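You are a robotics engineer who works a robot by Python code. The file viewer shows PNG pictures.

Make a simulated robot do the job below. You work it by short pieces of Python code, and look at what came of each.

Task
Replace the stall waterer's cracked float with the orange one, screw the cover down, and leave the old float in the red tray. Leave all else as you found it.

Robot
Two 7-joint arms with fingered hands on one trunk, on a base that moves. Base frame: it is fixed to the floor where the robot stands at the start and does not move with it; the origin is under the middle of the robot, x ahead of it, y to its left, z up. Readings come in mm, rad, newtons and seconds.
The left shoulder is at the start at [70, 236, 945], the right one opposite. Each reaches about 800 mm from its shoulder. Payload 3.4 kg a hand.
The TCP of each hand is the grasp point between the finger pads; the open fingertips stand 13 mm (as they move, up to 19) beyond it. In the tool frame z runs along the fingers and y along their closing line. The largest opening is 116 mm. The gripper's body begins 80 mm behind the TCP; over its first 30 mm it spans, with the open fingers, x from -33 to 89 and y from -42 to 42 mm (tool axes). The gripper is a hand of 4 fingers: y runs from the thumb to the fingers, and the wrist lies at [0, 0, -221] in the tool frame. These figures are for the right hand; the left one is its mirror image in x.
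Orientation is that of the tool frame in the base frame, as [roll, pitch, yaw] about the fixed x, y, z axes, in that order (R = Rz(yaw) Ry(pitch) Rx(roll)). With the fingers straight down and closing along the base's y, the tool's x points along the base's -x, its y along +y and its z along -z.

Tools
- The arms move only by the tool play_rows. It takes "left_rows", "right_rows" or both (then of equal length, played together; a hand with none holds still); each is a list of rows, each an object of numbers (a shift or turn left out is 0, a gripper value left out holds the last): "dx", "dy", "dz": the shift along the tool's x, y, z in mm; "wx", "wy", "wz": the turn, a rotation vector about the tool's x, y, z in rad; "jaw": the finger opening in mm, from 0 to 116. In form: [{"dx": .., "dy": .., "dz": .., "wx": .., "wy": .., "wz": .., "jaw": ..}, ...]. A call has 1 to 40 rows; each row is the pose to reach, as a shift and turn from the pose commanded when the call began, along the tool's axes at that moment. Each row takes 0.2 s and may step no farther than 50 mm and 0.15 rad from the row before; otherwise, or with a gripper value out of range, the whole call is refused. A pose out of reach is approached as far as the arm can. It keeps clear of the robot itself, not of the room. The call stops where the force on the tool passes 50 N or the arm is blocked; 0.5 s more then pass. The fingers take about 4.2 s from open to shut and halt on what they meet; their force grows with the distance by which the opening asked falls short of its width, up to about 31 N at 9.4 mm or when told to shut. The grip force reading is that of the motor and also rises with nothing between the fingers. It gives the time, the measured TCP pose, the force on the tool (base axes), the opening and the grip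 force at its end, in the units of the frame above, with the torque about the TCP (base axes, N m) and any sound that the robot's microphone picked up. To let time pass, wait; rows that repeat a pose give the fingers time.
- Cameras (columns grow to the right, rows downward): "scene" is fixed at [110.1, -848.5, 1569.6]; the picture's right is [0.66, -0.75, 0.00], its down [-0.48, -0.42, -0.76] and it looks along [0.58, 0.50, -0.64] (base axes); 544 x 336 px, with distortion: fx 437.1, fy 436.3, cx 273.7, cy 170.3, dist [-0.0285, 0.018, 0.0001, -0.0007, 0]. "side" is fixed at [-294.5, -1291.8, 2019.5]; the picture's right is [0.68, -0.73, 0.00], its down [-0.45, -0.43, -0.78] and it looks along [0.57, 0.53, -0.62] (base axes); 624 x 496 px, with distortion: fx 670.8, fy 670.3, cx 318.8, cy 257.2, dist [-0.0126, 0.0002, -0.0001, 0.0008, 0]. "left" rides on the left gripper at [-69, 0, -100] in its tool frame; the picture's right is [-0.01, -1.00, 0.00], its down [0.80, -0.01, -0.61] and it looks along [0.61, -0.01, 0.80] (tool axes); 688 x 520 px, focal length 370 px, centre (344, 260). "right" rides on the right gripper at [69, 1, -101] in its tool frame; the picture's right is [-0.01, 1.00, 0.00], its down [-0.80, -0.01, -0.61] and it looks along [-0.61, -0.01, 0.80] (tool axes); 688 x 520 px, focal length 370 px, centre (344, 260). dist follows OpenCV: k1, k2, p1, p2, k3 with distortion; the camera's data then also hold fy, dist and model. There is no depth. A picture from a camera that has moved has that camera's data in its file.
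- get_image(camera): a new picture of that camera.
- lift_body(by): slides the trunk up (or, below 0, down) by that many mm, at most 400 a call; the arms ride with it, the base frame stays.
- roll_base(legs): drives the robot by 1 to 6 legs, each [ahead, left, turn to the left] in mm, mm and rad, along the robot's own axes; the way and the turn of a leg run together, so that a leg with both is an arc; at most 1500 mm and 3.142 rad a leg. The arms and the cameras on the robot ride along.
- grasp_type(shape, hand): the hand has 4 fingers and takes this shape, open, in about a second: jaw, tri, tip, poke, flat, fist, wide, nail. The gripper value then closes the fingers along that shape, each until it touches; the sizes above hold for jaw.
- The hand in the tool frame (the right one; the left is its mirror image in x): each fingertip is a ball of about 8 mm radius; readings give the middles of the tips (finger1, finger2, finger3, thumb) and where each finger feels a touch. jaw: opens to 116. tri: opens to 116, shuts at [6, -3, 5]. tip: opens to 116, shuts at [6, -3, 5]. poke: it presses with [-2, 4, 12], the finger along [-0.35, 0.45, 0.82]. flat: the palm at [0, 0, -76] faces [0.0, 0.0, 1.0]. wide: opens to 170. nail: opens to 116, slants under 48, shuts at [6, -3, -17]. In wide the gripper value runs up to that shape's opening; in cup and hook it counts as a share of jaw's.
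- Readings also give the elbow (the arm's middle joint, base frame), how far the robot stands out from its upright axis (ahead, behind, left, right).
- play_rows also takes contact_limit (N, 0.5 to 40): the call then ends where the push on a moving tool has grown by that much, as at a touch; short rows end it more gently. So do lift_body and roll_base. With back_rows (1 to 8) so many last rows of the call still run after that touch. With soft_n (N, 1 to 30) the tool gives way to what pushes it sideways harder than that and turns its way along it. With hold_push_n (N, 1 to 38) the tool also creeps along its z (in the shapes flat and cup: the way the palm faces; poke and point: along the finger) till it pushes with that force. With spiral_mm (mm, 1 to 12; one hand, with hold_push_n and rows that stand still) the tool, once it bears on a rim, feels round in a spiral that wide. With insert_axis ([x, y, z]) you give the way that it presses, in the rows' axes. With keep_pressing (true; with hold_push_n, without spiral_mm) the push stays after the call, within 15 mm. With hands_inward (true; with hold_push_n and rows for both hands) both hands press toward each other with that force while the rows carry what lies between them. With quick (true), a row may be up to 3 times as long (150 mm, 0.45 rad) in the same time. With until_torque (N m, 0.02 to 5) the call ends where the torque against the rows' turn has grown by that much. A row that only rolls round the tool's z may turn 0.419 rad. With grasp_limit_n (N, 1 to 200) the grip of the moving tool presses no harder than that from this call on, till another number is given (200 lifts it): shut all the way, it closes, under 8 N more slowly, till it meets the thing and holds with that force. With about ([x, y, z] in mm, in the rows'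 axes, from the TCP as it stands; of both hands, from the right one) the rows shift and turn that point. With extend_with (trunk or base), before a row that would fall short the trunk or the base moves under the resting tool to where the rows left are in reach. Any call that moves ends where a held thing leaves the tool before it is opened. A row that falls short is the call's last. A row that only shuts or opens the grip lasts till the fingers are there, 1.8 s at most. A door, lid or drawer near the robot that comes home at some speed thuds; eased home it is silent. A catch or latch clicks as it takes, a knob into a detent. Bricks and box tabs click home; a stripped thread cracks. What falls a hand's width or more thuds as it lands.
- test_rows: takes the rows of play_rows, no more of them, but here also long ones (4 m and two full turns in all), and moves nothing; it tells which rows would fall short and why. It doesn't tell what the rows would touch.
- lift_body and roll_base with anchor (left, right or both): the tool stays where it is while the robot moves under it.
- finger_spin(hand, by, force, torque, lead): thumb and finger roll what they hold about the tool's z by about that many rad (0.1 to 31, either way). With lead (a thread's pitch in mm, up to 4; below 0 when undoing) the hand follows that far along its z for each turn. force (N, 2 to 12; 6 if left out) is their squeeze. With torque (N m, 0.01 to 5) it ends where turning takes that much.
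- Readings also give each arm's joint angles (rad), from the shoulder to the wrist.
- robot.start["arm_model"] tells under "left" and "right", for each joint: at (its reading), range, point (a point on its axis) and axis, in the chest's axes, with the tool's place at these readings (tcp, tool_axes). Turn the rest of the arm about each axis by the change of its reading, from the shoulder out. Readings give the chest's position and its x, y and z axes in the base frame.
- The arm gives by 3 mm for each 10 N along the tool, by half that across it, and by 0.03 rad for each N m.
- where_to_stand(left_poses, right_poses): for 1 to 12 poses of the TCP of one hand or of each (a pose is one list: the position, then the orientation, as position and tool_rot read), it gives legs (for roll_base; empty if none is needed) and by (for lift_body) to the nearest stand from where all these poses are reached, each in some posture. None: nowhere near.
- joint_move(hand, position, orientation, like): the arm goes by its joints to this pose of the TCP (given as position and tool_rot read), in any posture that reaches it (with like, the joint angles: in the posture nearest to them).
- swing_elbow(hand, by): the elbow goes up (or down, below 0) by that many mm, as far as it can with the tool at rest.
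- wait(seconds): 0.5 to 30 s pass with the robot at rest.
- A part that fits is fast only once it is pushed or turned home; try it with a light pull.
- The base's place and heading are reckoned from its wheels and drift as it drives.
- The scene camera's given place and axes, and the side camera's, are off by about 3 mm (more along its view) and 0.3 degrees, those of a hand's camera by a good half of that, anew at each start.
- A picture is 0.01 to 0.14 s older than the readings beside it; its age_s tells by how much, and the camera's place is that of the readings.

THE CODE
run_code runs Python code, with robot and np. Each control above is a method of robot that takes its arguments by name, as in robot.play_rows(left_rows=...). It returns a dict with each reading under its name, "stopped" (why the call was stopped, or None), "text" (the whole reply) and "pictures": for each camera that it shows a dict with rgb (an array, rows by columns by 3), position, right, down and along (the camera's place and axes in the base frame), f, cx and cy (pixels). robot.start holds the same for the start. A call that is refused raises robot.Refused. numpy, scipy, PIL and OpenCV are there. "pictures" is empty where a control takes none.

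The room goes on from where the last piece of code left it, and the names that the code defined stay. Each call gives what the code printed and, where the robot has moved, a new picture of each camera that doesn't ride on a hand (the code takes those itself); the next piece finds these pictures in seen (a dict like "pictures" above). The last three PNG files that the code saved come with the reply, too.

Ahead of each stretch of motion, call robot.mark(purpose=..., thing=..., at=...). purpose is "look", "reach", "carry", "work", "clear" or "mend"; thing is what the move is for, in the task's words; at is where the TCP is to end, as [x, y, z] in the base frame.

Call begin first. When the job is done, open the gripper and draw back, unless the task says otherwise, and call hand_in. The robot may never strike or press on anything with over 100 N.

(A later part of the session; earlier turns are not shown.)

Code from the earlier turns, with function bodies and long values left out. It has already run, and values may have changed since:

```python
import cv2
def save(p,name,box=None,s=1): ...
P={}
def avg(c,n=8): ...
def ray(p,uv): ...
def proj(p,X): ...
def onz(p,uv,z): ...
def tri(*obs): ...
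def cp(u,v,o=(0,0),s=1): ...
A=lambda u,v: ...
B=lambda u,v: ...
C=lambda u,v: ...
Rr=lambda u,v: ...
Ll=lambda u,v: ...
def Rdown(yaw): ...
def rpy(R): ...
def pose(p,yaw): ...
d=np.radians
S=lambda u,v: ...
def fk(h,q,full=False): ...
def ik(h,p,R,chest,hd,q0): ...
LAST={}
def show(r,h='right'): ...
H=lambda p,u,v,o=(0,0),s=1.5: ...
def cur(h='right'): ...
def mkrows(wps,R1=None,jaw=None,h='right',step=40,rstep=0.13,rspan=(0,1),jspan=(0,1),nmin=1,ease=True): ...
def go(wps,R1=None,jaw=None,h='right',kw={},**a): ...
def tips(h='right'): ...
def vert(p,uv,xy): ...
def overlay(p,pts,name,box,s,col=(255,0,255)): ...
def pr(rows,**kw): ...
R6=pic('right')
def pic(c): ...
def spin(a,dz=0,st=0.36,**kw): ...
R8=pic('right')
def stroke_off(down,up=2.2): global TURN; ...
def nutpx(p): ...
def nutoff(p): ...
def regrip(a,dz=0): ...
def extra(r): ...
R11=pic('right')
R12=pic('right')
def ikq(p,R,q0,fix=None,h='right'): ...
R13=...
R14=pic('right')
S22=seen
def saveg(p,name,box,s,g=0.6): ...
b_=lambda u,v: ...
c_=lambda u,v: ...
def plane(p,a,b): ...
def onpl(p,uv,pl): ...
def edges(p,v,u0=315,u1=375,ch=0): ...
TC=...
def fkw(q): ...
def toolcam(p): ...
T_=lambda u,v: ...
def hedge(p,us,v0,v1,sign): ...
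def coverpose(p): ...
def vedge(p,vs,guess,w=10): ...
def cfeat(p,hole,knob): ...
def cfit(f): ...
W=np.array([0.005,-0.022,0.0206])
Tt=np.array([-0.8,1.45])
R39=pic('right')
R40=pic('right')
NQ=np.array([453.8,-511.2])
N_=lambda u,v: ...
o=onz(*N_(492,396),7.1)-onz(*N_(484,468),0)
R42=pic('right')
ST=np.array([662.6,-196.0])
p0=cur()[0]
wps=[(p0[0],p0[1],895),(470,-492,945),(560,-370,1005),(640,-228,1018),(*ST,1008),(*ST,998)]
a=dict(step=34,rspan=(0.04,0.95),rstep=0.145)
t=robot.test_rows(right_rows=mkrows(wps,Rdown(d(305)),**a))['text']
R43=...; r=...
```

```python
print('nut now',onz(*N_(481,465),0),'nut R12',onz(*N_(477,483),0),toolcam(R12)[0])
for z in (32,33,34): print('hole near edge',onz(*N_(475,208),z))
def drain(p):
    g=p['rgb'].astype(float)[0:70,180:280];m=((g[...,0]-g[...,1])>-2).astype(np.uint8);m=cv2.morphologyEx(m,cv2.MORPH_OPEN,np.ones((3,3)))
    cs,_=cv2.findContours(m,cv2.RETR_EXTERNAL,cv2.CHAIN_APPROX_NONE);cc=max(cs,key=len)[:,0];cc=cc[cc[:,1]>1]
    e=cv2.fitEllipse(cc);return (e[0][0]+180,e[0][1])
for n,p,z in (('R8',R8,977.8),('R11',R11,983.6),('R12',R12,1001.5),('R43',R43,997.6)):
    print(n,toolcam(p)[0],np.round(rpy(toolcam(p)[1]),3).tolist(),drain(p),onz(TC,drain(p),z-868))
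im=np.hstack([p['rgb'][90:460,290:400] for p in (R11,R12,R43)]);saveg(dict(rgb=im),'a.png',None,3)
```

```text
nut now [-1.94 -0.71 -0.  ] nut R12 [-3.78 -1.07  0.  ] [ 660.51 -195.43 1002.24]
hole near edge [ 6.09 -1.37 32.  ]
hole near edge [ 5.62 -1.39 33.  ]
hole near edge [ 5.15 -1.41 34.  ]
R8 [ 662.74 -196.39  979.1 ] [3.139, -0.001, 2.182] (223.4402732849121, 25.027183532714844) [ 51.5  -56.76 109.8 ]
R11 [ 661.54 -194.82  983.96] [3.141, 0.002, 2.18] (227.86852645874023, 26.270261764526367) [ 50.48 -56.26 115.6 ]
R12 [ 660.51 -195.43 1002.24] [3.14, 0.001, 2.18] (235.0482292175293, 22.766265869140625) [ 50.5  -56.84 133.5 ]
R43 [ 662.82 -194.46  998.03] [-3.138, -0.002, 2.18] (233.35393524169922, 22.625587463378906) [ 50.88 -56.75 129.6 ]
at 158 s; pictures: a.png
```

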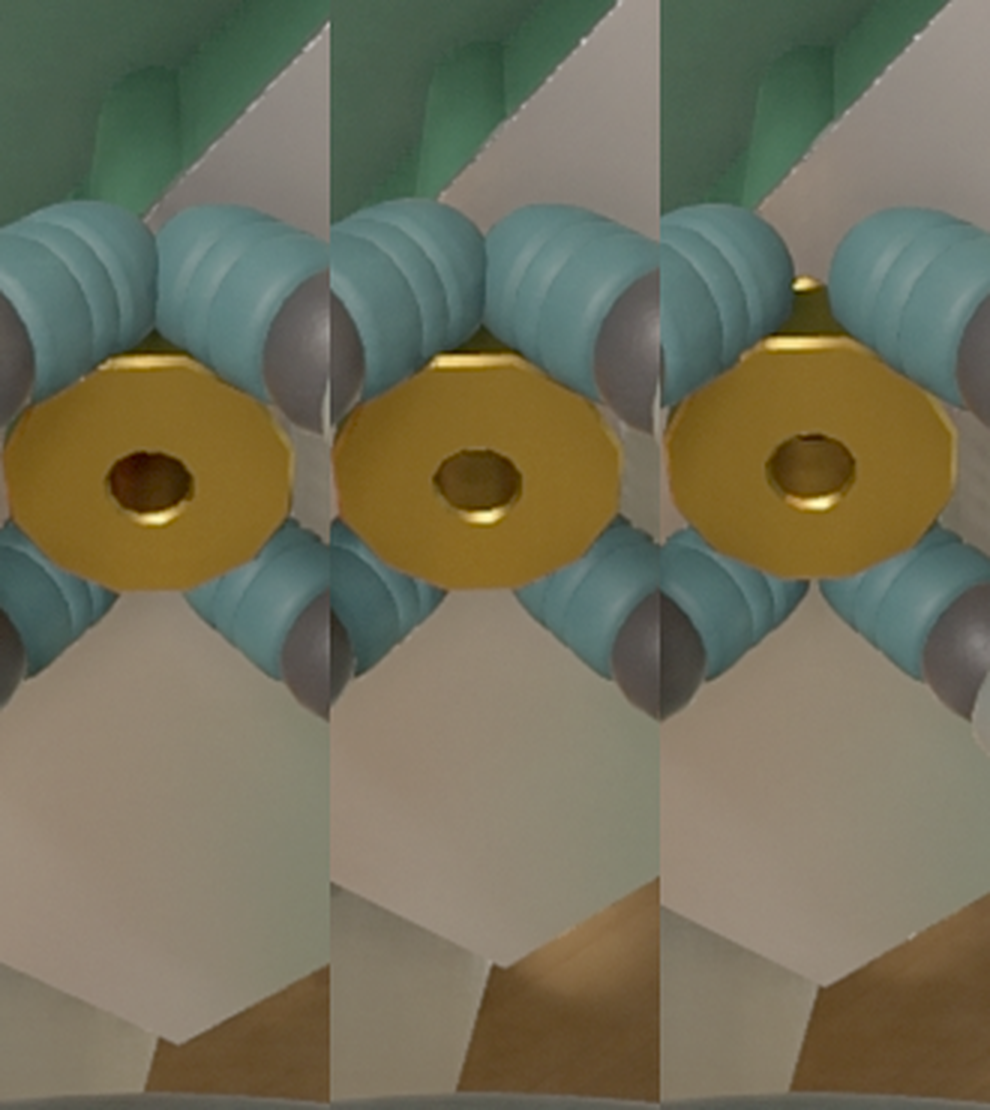

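```python
r=pr([dict(dx=-0.4,dy=-0.3,dz=z) for z in (2.5,5,7.5,10,12.5,15,17,19,21)],contact_limit=3)
R44=pic('right');saveg(R44,'c.png',(220,130,470,320),4,0.8);print(toolcam(R44)[0])
```

```text
t 160.2 stop: stopped in row 9 (right hand): the force on the tool changed by as much as was asked; the commanded pose now lies on the row's line, as far along as the tool got | pos [662.0, -195.5, 982.1] rot [-3.14, -0.005, 2.18] F [-0.9, -1.7, 0.6] T [-0.01, 0.02, 0.01] open 9.8 grip 14.1
   extra {'right_touch': [[13.7, 5.8, 2.7], [-14.3, 4.1, 2.4], [-14.5, -6.7, 2.9], [14.2, -6.1, 3.1]]}
[ 662.5  -195.68  982.33]
at 160 s; pictures: scene, side, c.png
```

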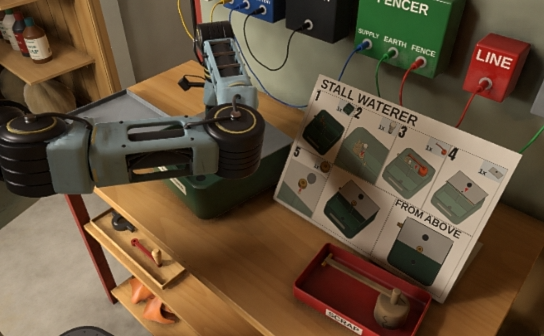

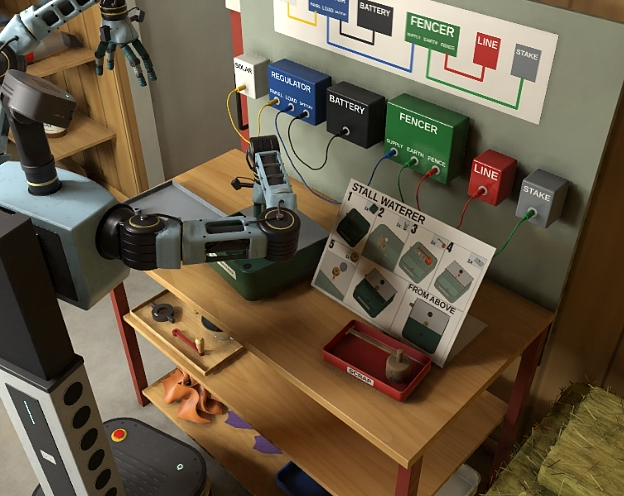

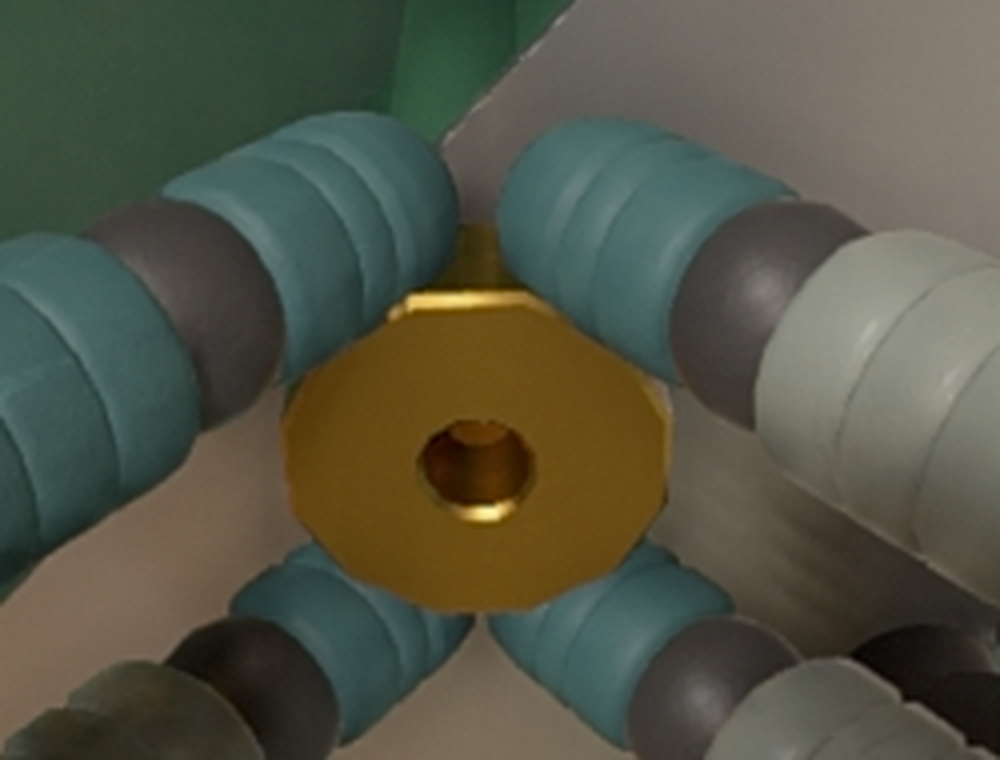

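```python
robot.mark(purpose='work',thing="the cover's thumb nut",at=[662.5,-195.7,978])
rows=[dict(x,dz=0.7+x['dz']) for x in spin(5.62,0.8,0.33)]
r=pr(rows,until_torque=0.25);ON=5.62
ims=[pic('right')['rgb'][190:300,280:400]];print(r['right_joint angles'])
if not r['stopped']:
    r=regrip(-5.76,-0.3);ims.append(pic('right')['rgb'][190:300,280:400])
    r=pr(spin(5.76,1.0,0.36),until_torque=0.25);ON+=5.76;ims.append(pic('right')['rgb'][190:300,280:400]);print(r['right_joint angles'])
saveg(dict(rgb=np.hstack(ims)),'b.png',None,4,0.8)
```

```text
t 164.4 stop: None | pos [663.9, -194.5, 981.1] rot [-3.138, -0.002, 2.844] F [-2.3, -0.4, -1.2] T [-0.01, 0.0, 0.06] open 9.7 grip 13.8
   extra {'right_touch': [[13.8, 6.3, 2.5], [-13.9, 5.4, 3.0], [-13.6, -6.1, 3.0], [15.0, -7.3, 3.5]]}
[1.258, 0.906, -1.134, 1.7, -1.742, 1.782, 2.868]
t 168.8 stop: None | pos [664.0, -194.2, 980.6] rot [3.138, -0.003, 2.326] F [-0.2, -0.8, -0.6] T [0.01, 0.01, 0.01] open 26.3 grip 0.1
offset -0.7142857142857143 -0.6666666666666666 (np.float64(338.375), np.float64(284.5), np.float64(97.25))
t 171.0 stop: None | pos [664.4, -196.2, 980.3] rot [3.141, -0.002, 2.325] F [-0.4, 0.2, -0.6] T [0.06, 0.02, 0.02] open 6.7 grip 13.8
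   extra {'right_touch': [[14.3, 6.3, 5.6], [-14.3, 4.5, 3.1], [-14.6, -6.1, 4.7], [14.8, -7.7, 2.5]]}
t 174.8 stop: None | pos [663.0, -195.2, 978.3] rot [-3.138, -0.006, 2.844] F [0.8, 0.7, 0.4] T [0.02, 0.0, 0.03] open 6.0 grip 14.0
   extra {'right_touch': [[13.8, 7.5, 5.3], [-13.5, 4.9, 3.9], [-14.0, -6.4, 5.2], [14.9, -7.4, 2.8]]}
[1.239, 0.904, -1.117, 1.702, -1.751, 1.785, 2.864]
at 175 s; pictures: scene, side, a.png, b.png
```

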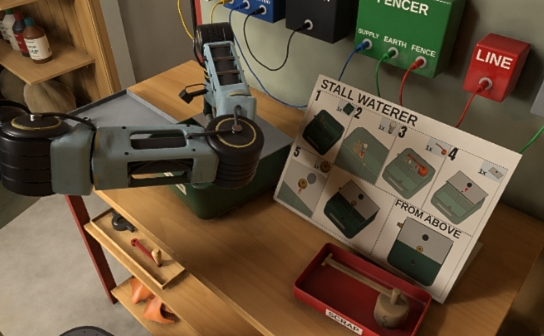

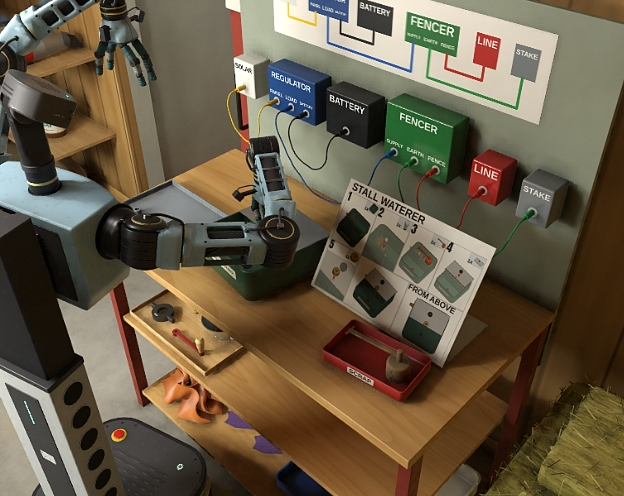

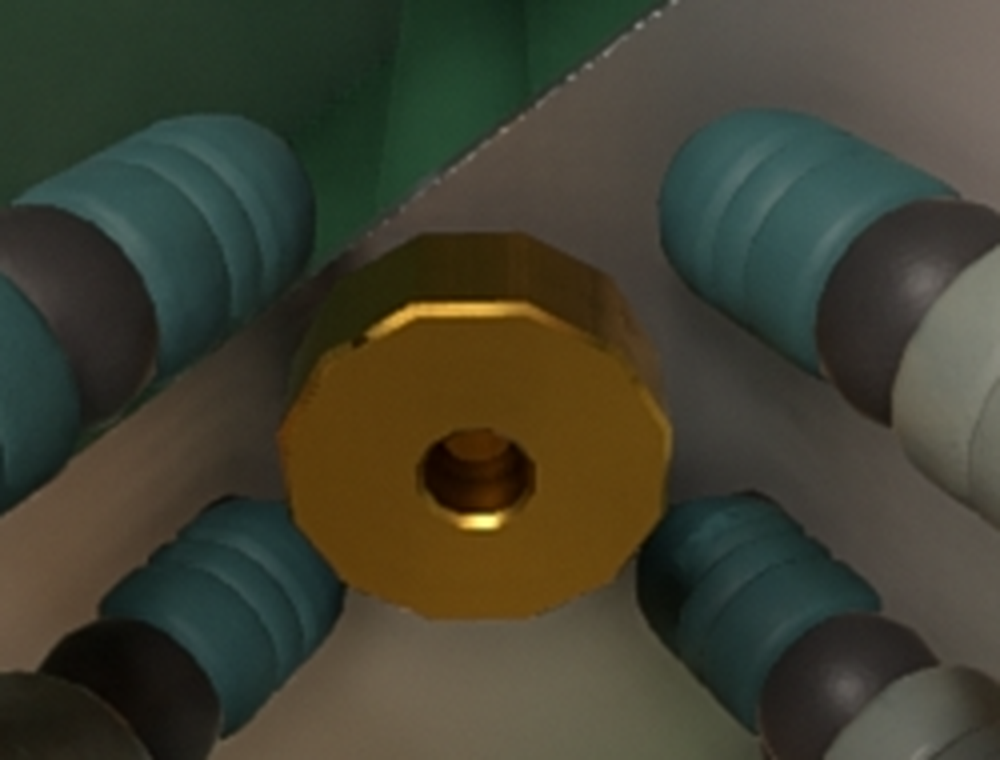

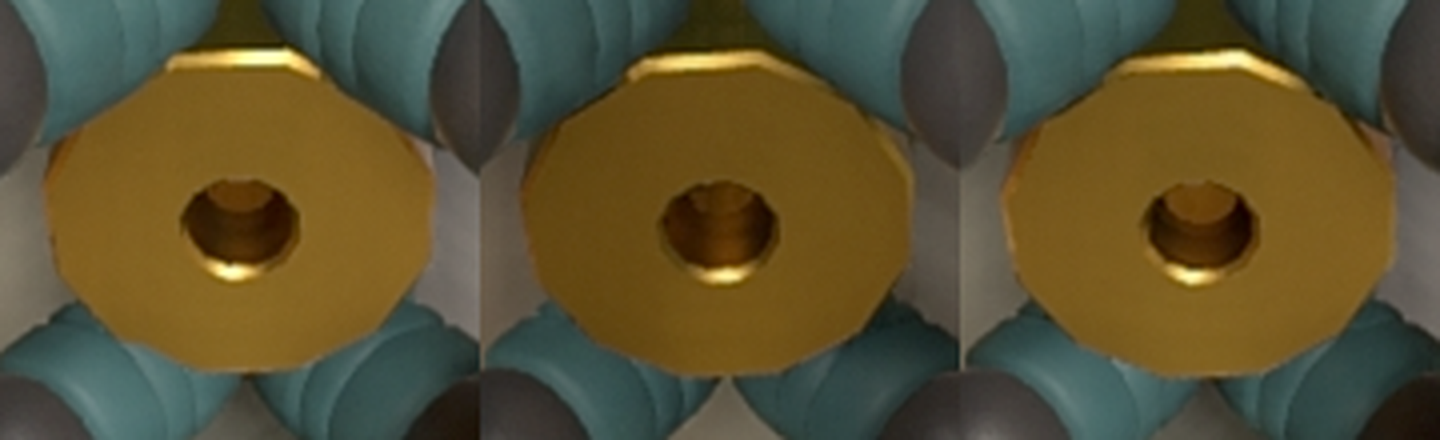

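```python
ims=[R6['rgb'][190:300,280:400]]
r=regrip(-5.76,-0.8)
r=pr(spin(5.76,0.9,0.36),until_torque=0.2);ON+=5.76;ims.append(pic('right')['rgb'][190:300,280:400])
if not r['stopped']:
    r=regrip(-5.76,-0.7)
    ang=list(np.arange(1,12)*0.36)+list(3.96+np.arange(1,11)*0.18)
    r=pr([dict(wz=a,dz=0.9*a/5.76) for a in ang],until_torque=0.2);ims.append(pic('right')['rgb'][190:300,280:400]);print(r['right_joint angles'])
saveg(dict(rgb=np.hstack(ims)),'b.png',None,4,0.8)
```

```text
t 179.2 stop: None | pos [664.5, -195.1, 981.1] rot [3.14, -0.002, 2.326] F [0.1, -1.0, -0.1] T [0.0, -0.04, -0.03] open 26.5 grip 0.0
offset 2.142857142857143 -0.5416666666666666 (np.float64(338.75), np.float64(278.5), np.float64(96.5))
t 181.6 stop: None | pos [662.0, -195.4, 979.2] rot [-3.141, -0.003, 2.321] F [0.6, 1.1, -0.3] T [-0.02, 0.0, -0.04] open 5.3 grip 9.6
   extra {'right_touch': [[15.4, 2.6, 3.9], [-14.6, 9.1, 3.5], [-13.6, -10.0, 3.3], None]}
t 185.5 stop: None | pos [661.6, -195.5, 978.6] rot [-3.139, -0.004, 2.847] F [0.9, -0.9, -0.1] T [-0.08, -0.07, 0.04] open 3.7 grip 9.2
   extra {'right_touch': [[15.1, 3.6, 3.5], [-13.9, 7.5, 4.3], [-14.1, -10.4, 3.6], None]}
t 190.6 stop: None | pos [661.2, -194.3, 980.3] rot [-3.141, -0.001, 2.319] F [0.2, 0.1, -0.2] T [-0.02, 0.0, 0.0] open 27.2 grip 0.0
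offset -0.11904761904761904 0.125 (np.float64(340.75), np.float64(283.25), np.float64(95.0))
t 192.8 stop: None | pos [661.4, -193.7, 979.1] rot [3.141, -0.002, 2.316] F [-0.9, 0.7, 0.0] T [0.0, 0.01, -0.04] open 8.3 grip 9.5
   extra {'right_touch': [[14.4, 1.9, 3.4], [-14.5, 9.1, 2.1], [-14.3, -10.5, 3.9], None]}
t 197.5 stop: None | pos [662.1, -194.8, 978.4] rot [-3.136, 0.0, 2.848] F [-2.6, -0.6, -0.2] T [0.01, 0.05, 0.05] open 8.7 grip 14.0
   extra {'right_touch': [[15.4, 2.4, 2.6], [-15.7, 7.3, 2.3], [-14.8, -8.7, 3.0], None]}
[1.25, 0.913, -1.138, 1.714, -1.745, 1.772, 2.873]
at 197 s; pictures: scene, side, a.png, b.png
```

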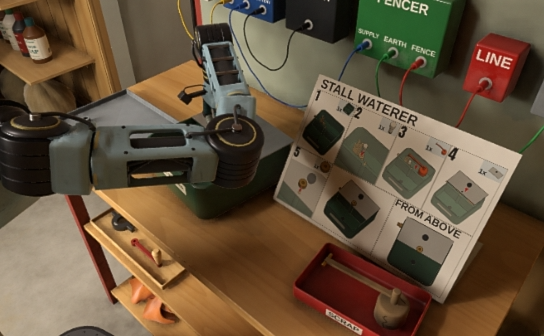

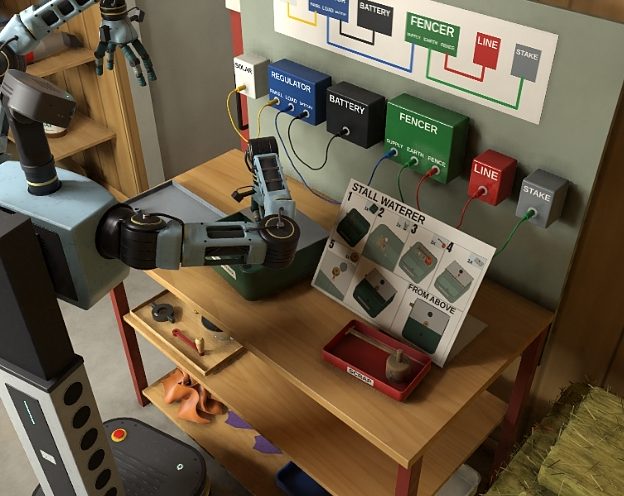

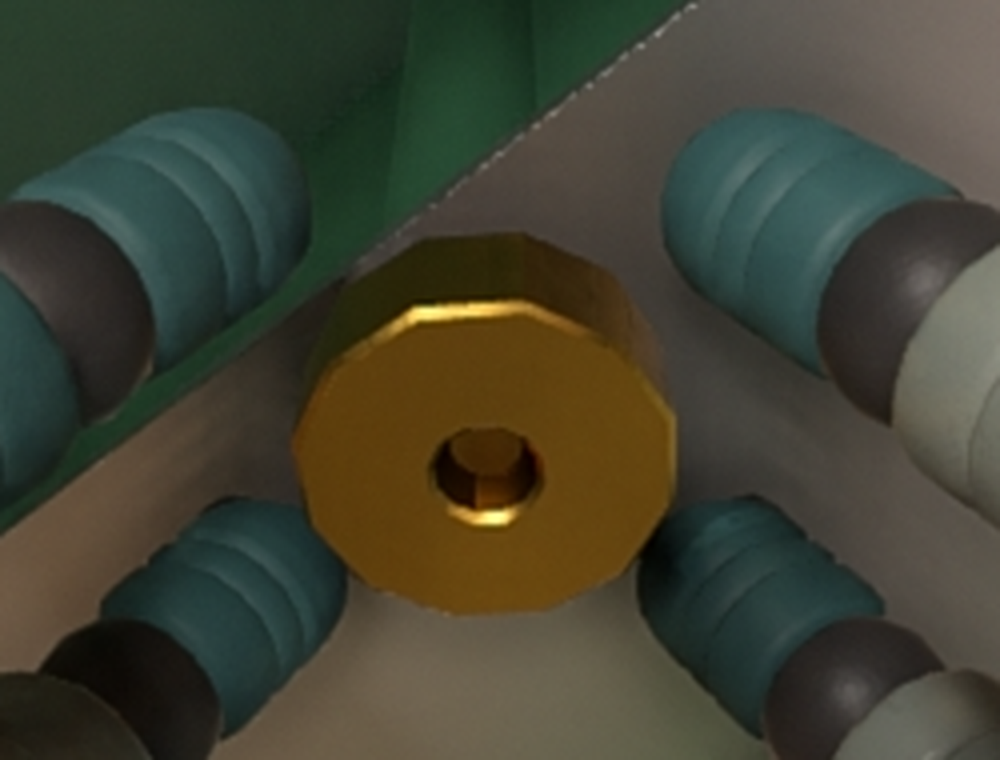

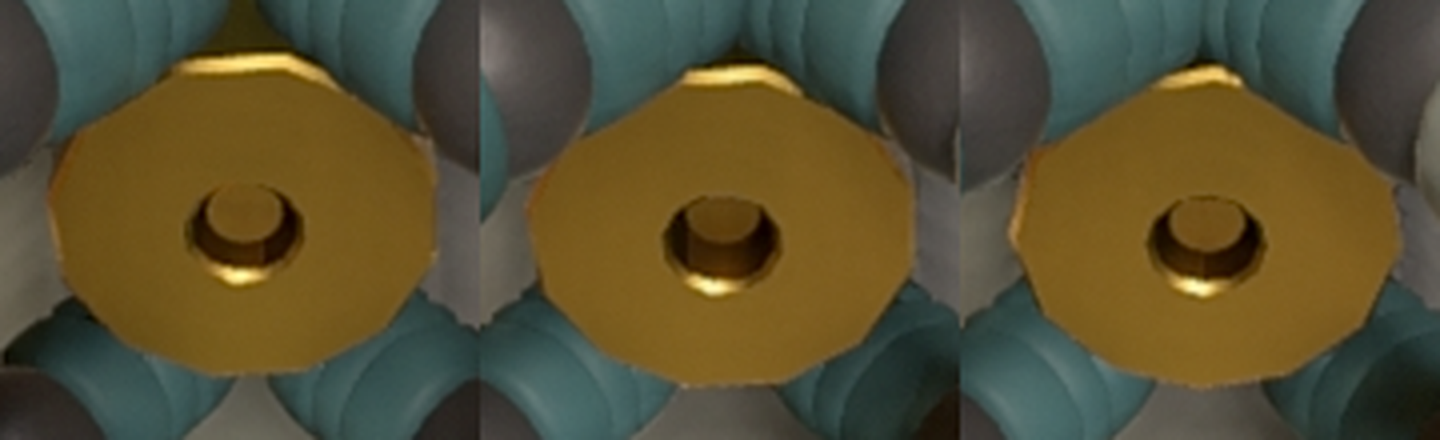

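```python
r=pr([dict(jaw=26)]+spin(-2.88,0,0.41))
p=pic('right');dx,dy=nutoff(p);print('offset',dx,dy,nutpx(p),toolcam(p)[0]);save(p,'a.png',(220,130,470,320),4)
dx-=0.6
r=pr([dict(dx=dx,dy=dy,dz=0.3,jaw=22),dict(dx=dx,dy=dy,dz=0.3,jaw=0)],grasp_limit_n=18)
R45=pic('right');save(R45,'b.png',(220,130,470,320),4)
```

```text
t 200.5 stop: None | pos [661.2, -195.6, 978.7] rot [3.137, -0.001, -0.552] F [-0.8, -0.5, -0.8] T [0.0, 0.0, 0.01] open 25.5 grip 0.0
offset 28.333333333333332 1.2083333333333333 (np.float64(344.0), np.float64(223.5), np.float64(95.5)) [ 660.91 -194.17  979.06]
t 206.3 stop: None | pos [684.2, -210.1, 979.2] rot [-3.141, -0.009, -0.554] F [-4.0, 1.8, 0.4] T [0.02, -0.23, -0.05] open 19.0 grip 15.2
   extra {'right_touch': [None, [-19.7, 13.8, 4.5], [-19.6, -15.1, 4.7], [23.2, -21.2, -10.2]]}
at 206 s; pictures: scene, side, a.png, b.png
```

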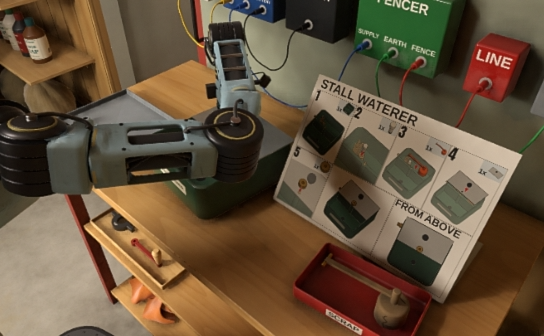

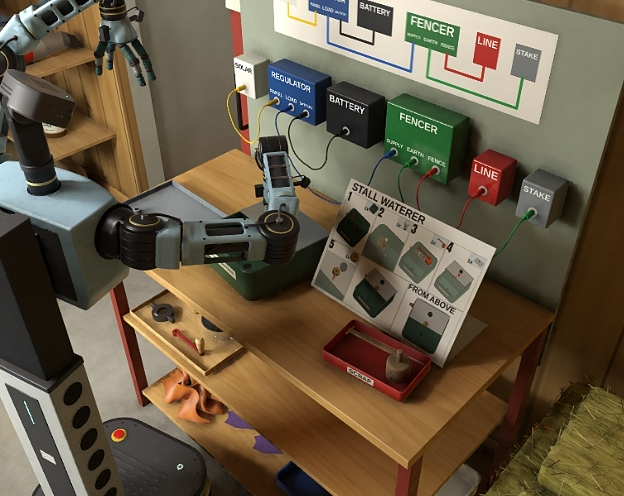

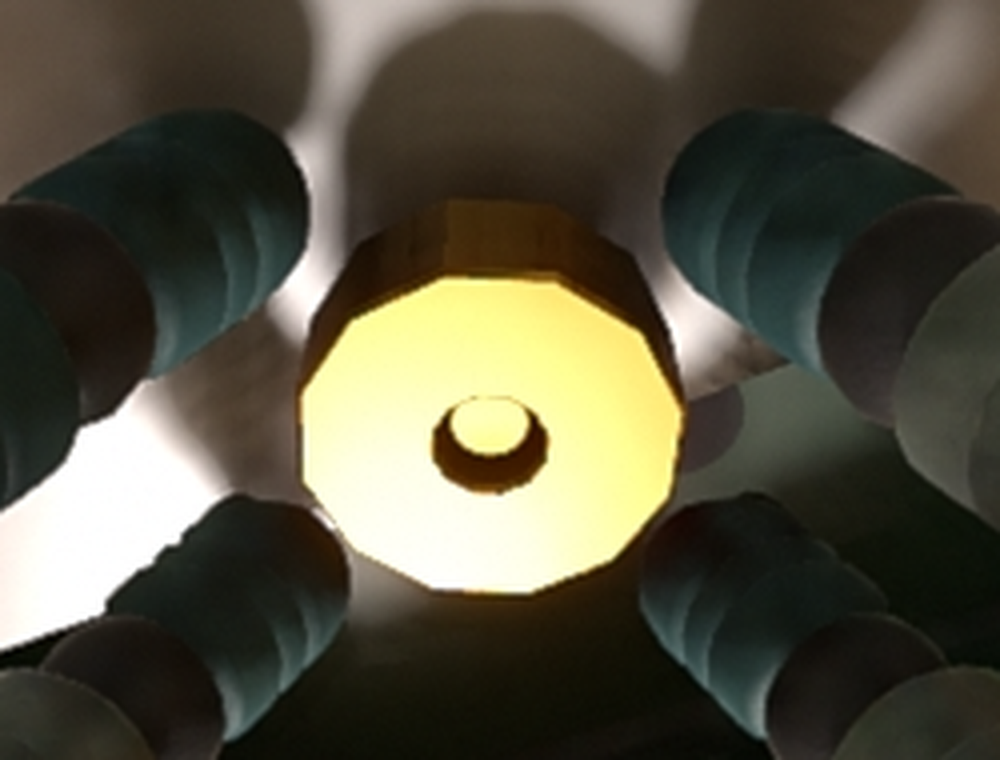

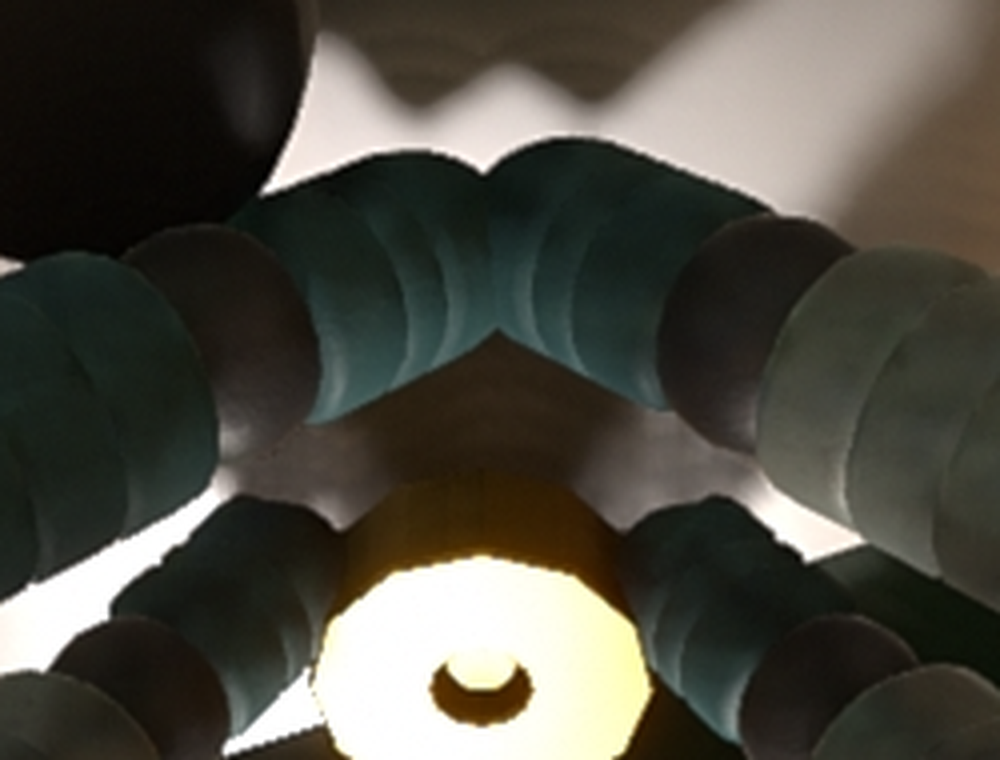

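```python
save(R45,'a.png',s=1.5)
s1=avg('scene',3);s2=avg('side',3)
im=np.vstack([np.hstack([S22['scene']['rgb'][140:230,140:300],s1['rgb'][140:230,140:300]]),np.hstack([S22['side']['rgb'][220:310,190:350],s2['rgb'][220:310,190:350]]),np.hstack([P['side']['rgb'][220:310,190:350],np.clip(3*np.abs(s2['rgb']-P['side']['rgb']),0,255)[220:310,190:350]])])
saveg(dict(rgb=im),'b.png',None,4,0.7)
print(LAST['right_fingertips'],r['text'][-900:])
```

```text
[[18.4, 6.6, -0.9], [-19.4, 19.7, 3.7], [-19.1, -20.0, 5.4], [18.2, -4.4, -0.2]] , -2.164, 0.892, -0.438, 2.014, -0.845]
left_elbow: [248.8, 198.5, 1435.6]
right_position: [684.2, -210.1, 979.2]
right_tool_rot: [-3.141, -0.009, -0.554]
right_wrist_force: [-4.0, 1.8, 0.4]
right_wrist_torque: [0.02, -0.23, -0.05]
right_opening: 19.0
right_grip_force: 15.2
right_shape: tip
right_fingertips: [[18.4, 6.6, -0.9], [-19.4, 19.7, 3.7], [-19.1, -20.0, 5.4], [18.2, -4.4, -0.2]]
right_touch: [-, [-19.7, 13.8, 4.5], [-19.6, -15.1, 4.7], [23.2, -21.2, -10.2]]
right_joint angles: [1.314, 0.92, -1.208, 1.62, -1.728, 1.731, -0.094]
right_elbow: [475.8, -431.1, 1156.7]
right joints allow a turn about the tool's z of: [3.142, -2.793]
trunk travel left (down, up): [-700.0, 240.0]
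robot x, y, heading: [113.3, -76.1, 0.264]
stands out: [583.0, 263.0, 309.0, 510.0]
chest position: [119.6, -74.2, 1194.8]
chest axes: [[0.9653, 0.261, -0.0016], [-0.261, 0.9653, 0.0003], [0.0017, 0.0001, 1.0]]
at 209 s; pictures: a.png, b.png
```

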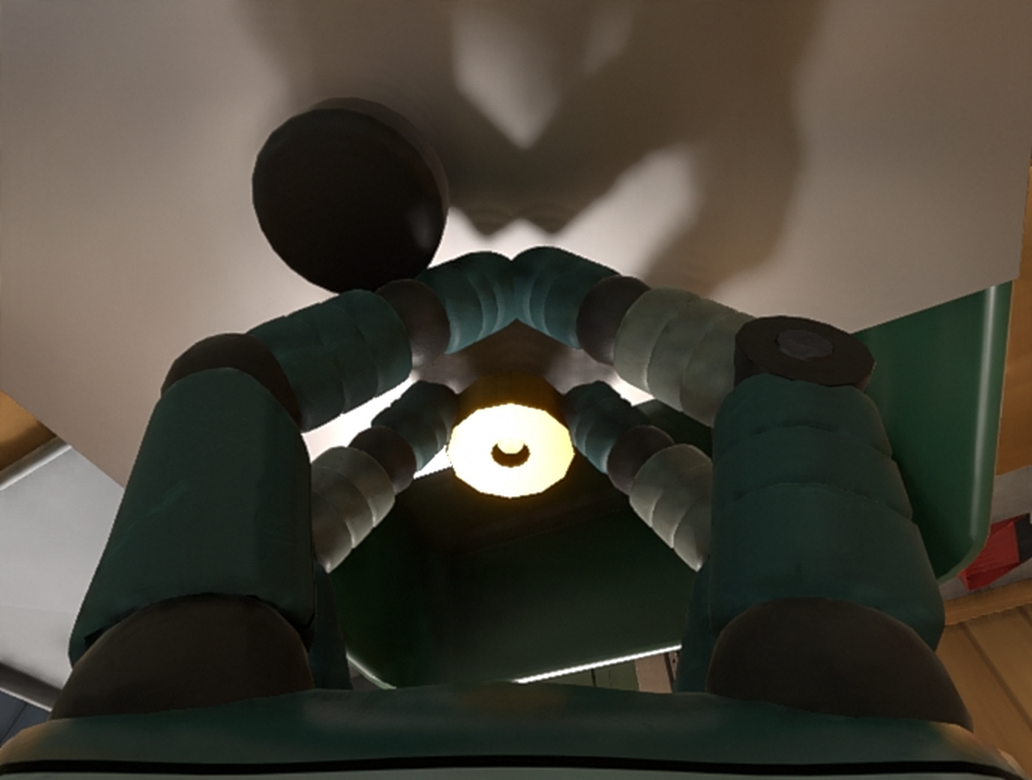

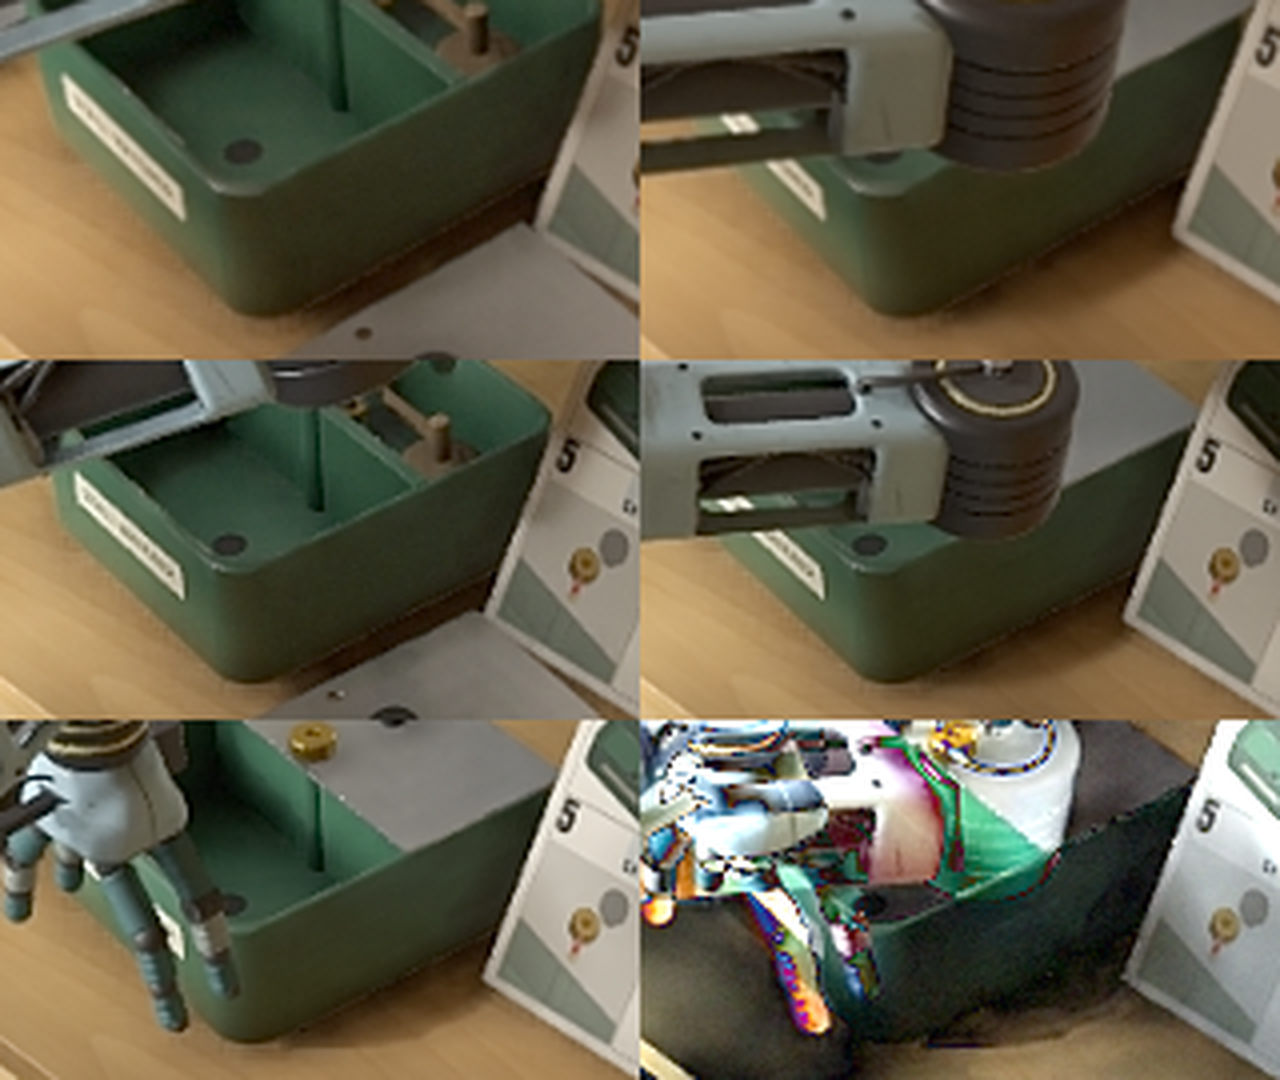

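```python
o=onz(*N_(483,687),-2)-onz(*N_(484,468),-3);print(o)
assert -30<o[0]<-18
robot.mark(purpose='mend',thing="the cover's thumb nut",at=[662.7,-195.7,978.5])
r=pr([dict(dx=x,dy=o[1]*x/o[0],jaw=j) for x,j in ((-2.5,27),(-4,38),(-5.5,38),(-9,38),(-15,38),(o[0]+3,36),(o[0],30))],contact_limit=14)
R46=pic('right');save(R46,'b.png',(220,130,470,320),4);print(toolcam(R46)[0],r['right_fingertips'])
```

```text
[-25.29  -0.44   1.  ]
t 211.0 stop: None | pos [662.6, -196.6, 979.2] rot [3.139, -0.003, -0.554] F [-0.3, 0.7, -0.3] T [0.03, -0.03, 0.04] open 29.3 grip 0.1
[ 662.45 -196.66  978.53] [[19.0, 19.6, 3.5], [-19.4, 19.7, 3.7], [-18.7, -19.1, 4.0], [18.5, -22.6, 3.5]]
at 211 s; pictures: scene, side, b.png
```

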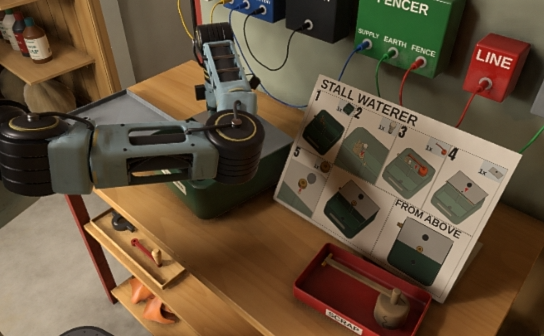

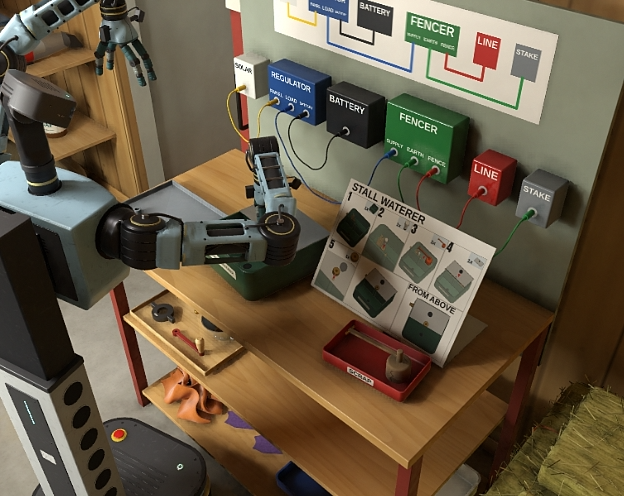

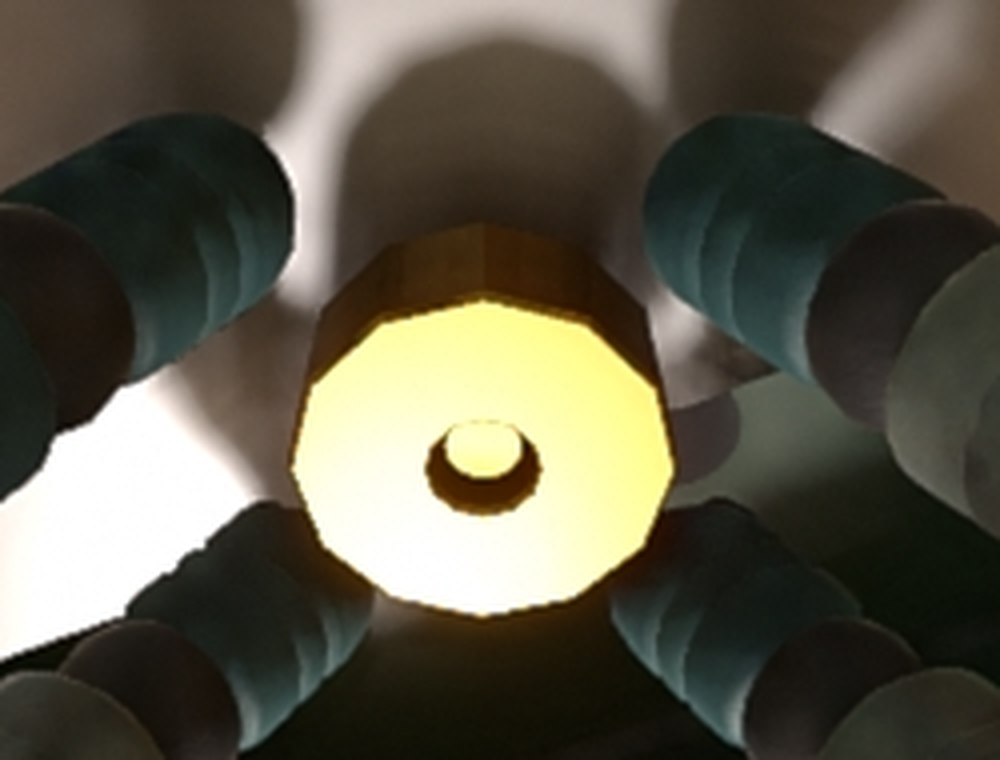

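```python
robot.mark(purpose='work',thing="the cover's thumb nut",at=[662.6,-196.4,978])
r=pr([dict(wz=-0.13,jaw=25),dict(wz=-0.26,dz=0.2,jaw=22),dict(wz=-0.26,dz=0.2,jaw=0)],grasp_limit_n=18)
ims=[pic('right')['rgb'][190:300,280:400]]
r=pr([dict(wz=0.12*i,dz=0.02*i) for i in range(1,14)],until_torque=0.2);ims.append(pic('right')['rgb'][190:300,280:400]);print(r['right_joint angles'])
saveg(dict(rgb=np.hstack([R6['rgb'][190:300,280:400]]+ims)),'b.png',None,4,0.8)
```

```text
t 213.5 stop: None | pos [661.3, -196.9, 978.1] rot [3.138, 0.001, -0.296] F [-1.9, -0.6, -0.3] T [-0.02, 0.05, -0.02] open 3.3 grip 17.9
   extra {'right_touch': [[14.6, 4.7, 3.8], [-13.8, 5.4, 3.5], [-14.9, -7.3, 4.0], [16.4, -4.9, 3.7]]}
t 216.6 stop: None | pos [661.6, -195.6, 978.3] rot [3.138, -0.001, -1.854] F [-5.0, 1.5, 0.7] T [0.02, 0.03, 0.03] open 2.7 grip 17.9
   extra {'right_touch': [[14.8, 5.2, 3.5], [-14.4, 4.6, 4.4], [-13.9, -6.8, 2.8], [16.0, -3.8, 3.3]]}
[1.274, 0.92, -1.169, 1.705, -1.726, 1.756, 1.283]
at 217 s; pictures: scene, side, b.png
```

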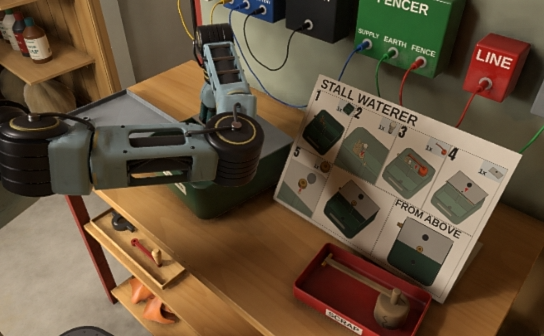

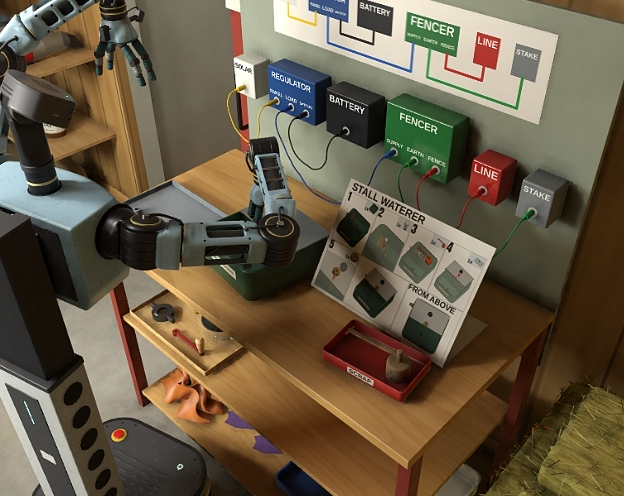

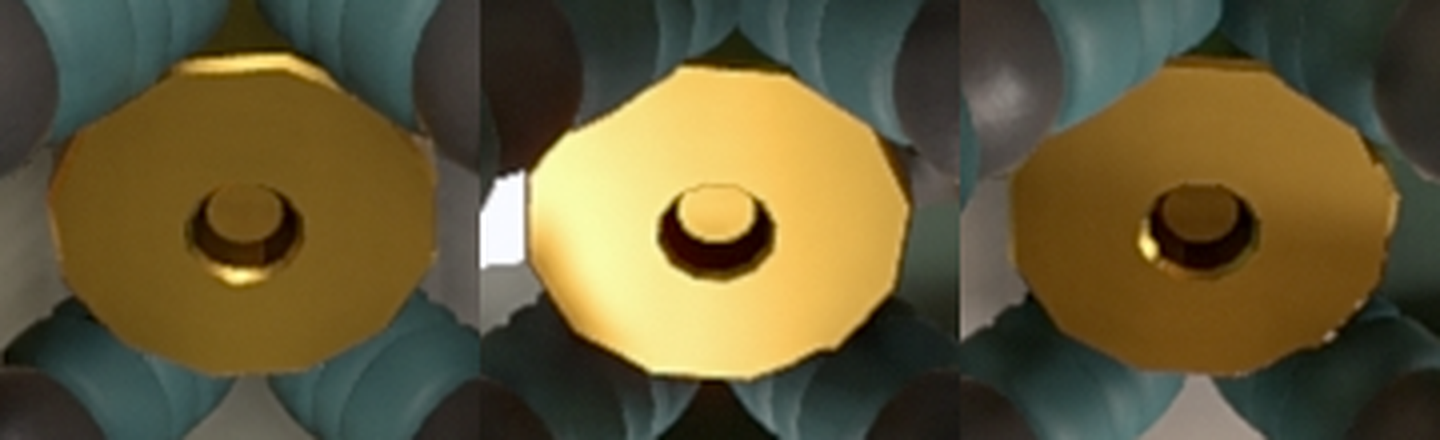

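```python
r=pr([dict(wz=0.12*i,dz=0.015*i) for i in range(1,14)],until_torque=0.2);ims.append(pic('right')['rgb'][190:300,280:400]);print(r['right_joint angles'])
saveg(dict(rgb=np.hstack([R6['rgb'][190:300,280:400]]+ims[1:])),'b.png',None,4,0.8)
```

```text
t 219.6 stop: None | pos [662.6, -194.9, 977.4] rot [-3.141, -0.002, 2.872] F [-1.6, 3.7, 0.6] T [0.04, -0.06, 0.17] open 3.1 grip 18.2
   extra {'right_touch': [[15.7, 6.0, 4.4], [-13.7, 5.8, 3.8], [-14.4, -7.2, 2.9], [16.3, -4.5, 2.9]]}
[1.236, 0.911, -1.121, 1.709, -1.752, 1.773, 2.838]
at 220 s; pictures: scene, side, b.png
```

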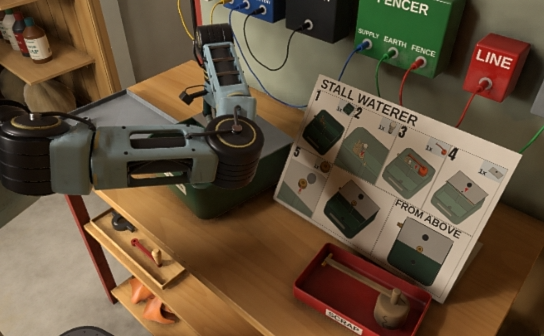

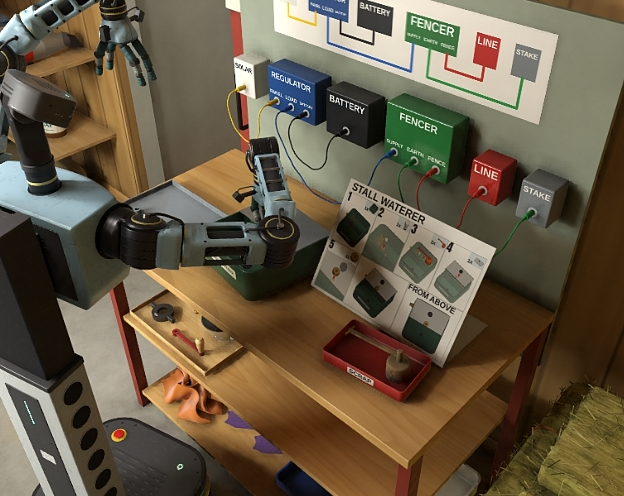

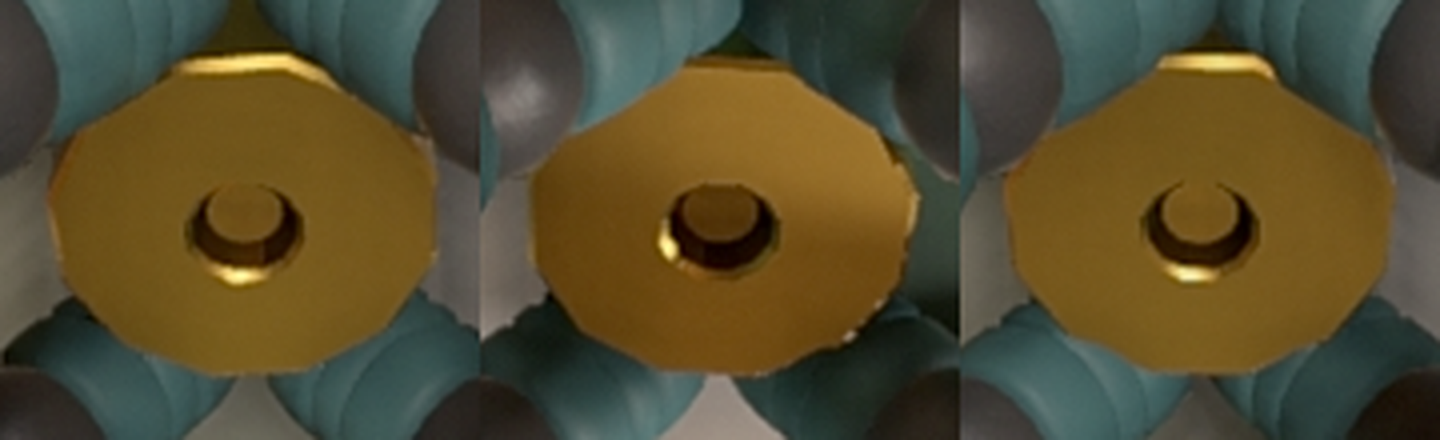

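```python
r=pr([dict(wz=a) for a in (0.04,0.08,0.12,0.15)],until_torque=0.18);ims.append(pic('right')['rgb'][190:300,280:400]);print(r['right_joint angles'])
saveg(dict(rgb=np.hstack(ims[-2:])),'b.png',None,6,0.8)
```

```text
t 220.8 stop: None | pos [664.2, -193.9, 977.1] rot [-3.141, -0.004, 2.721] F [1.4, 5.1, -0.1] T [0.12, 0.06, 0.16] open 1.9 grip 18.8
   extra {'right_touch': [None, [-14.2, 3.4, 4.2], [-14.3, -6.6, 2.6], None]}
[1.23, 0.909, -1.11, 1.705, -1.752, 1.777, 2.986]
at 221 s; pictures: scene, side, b.png
```

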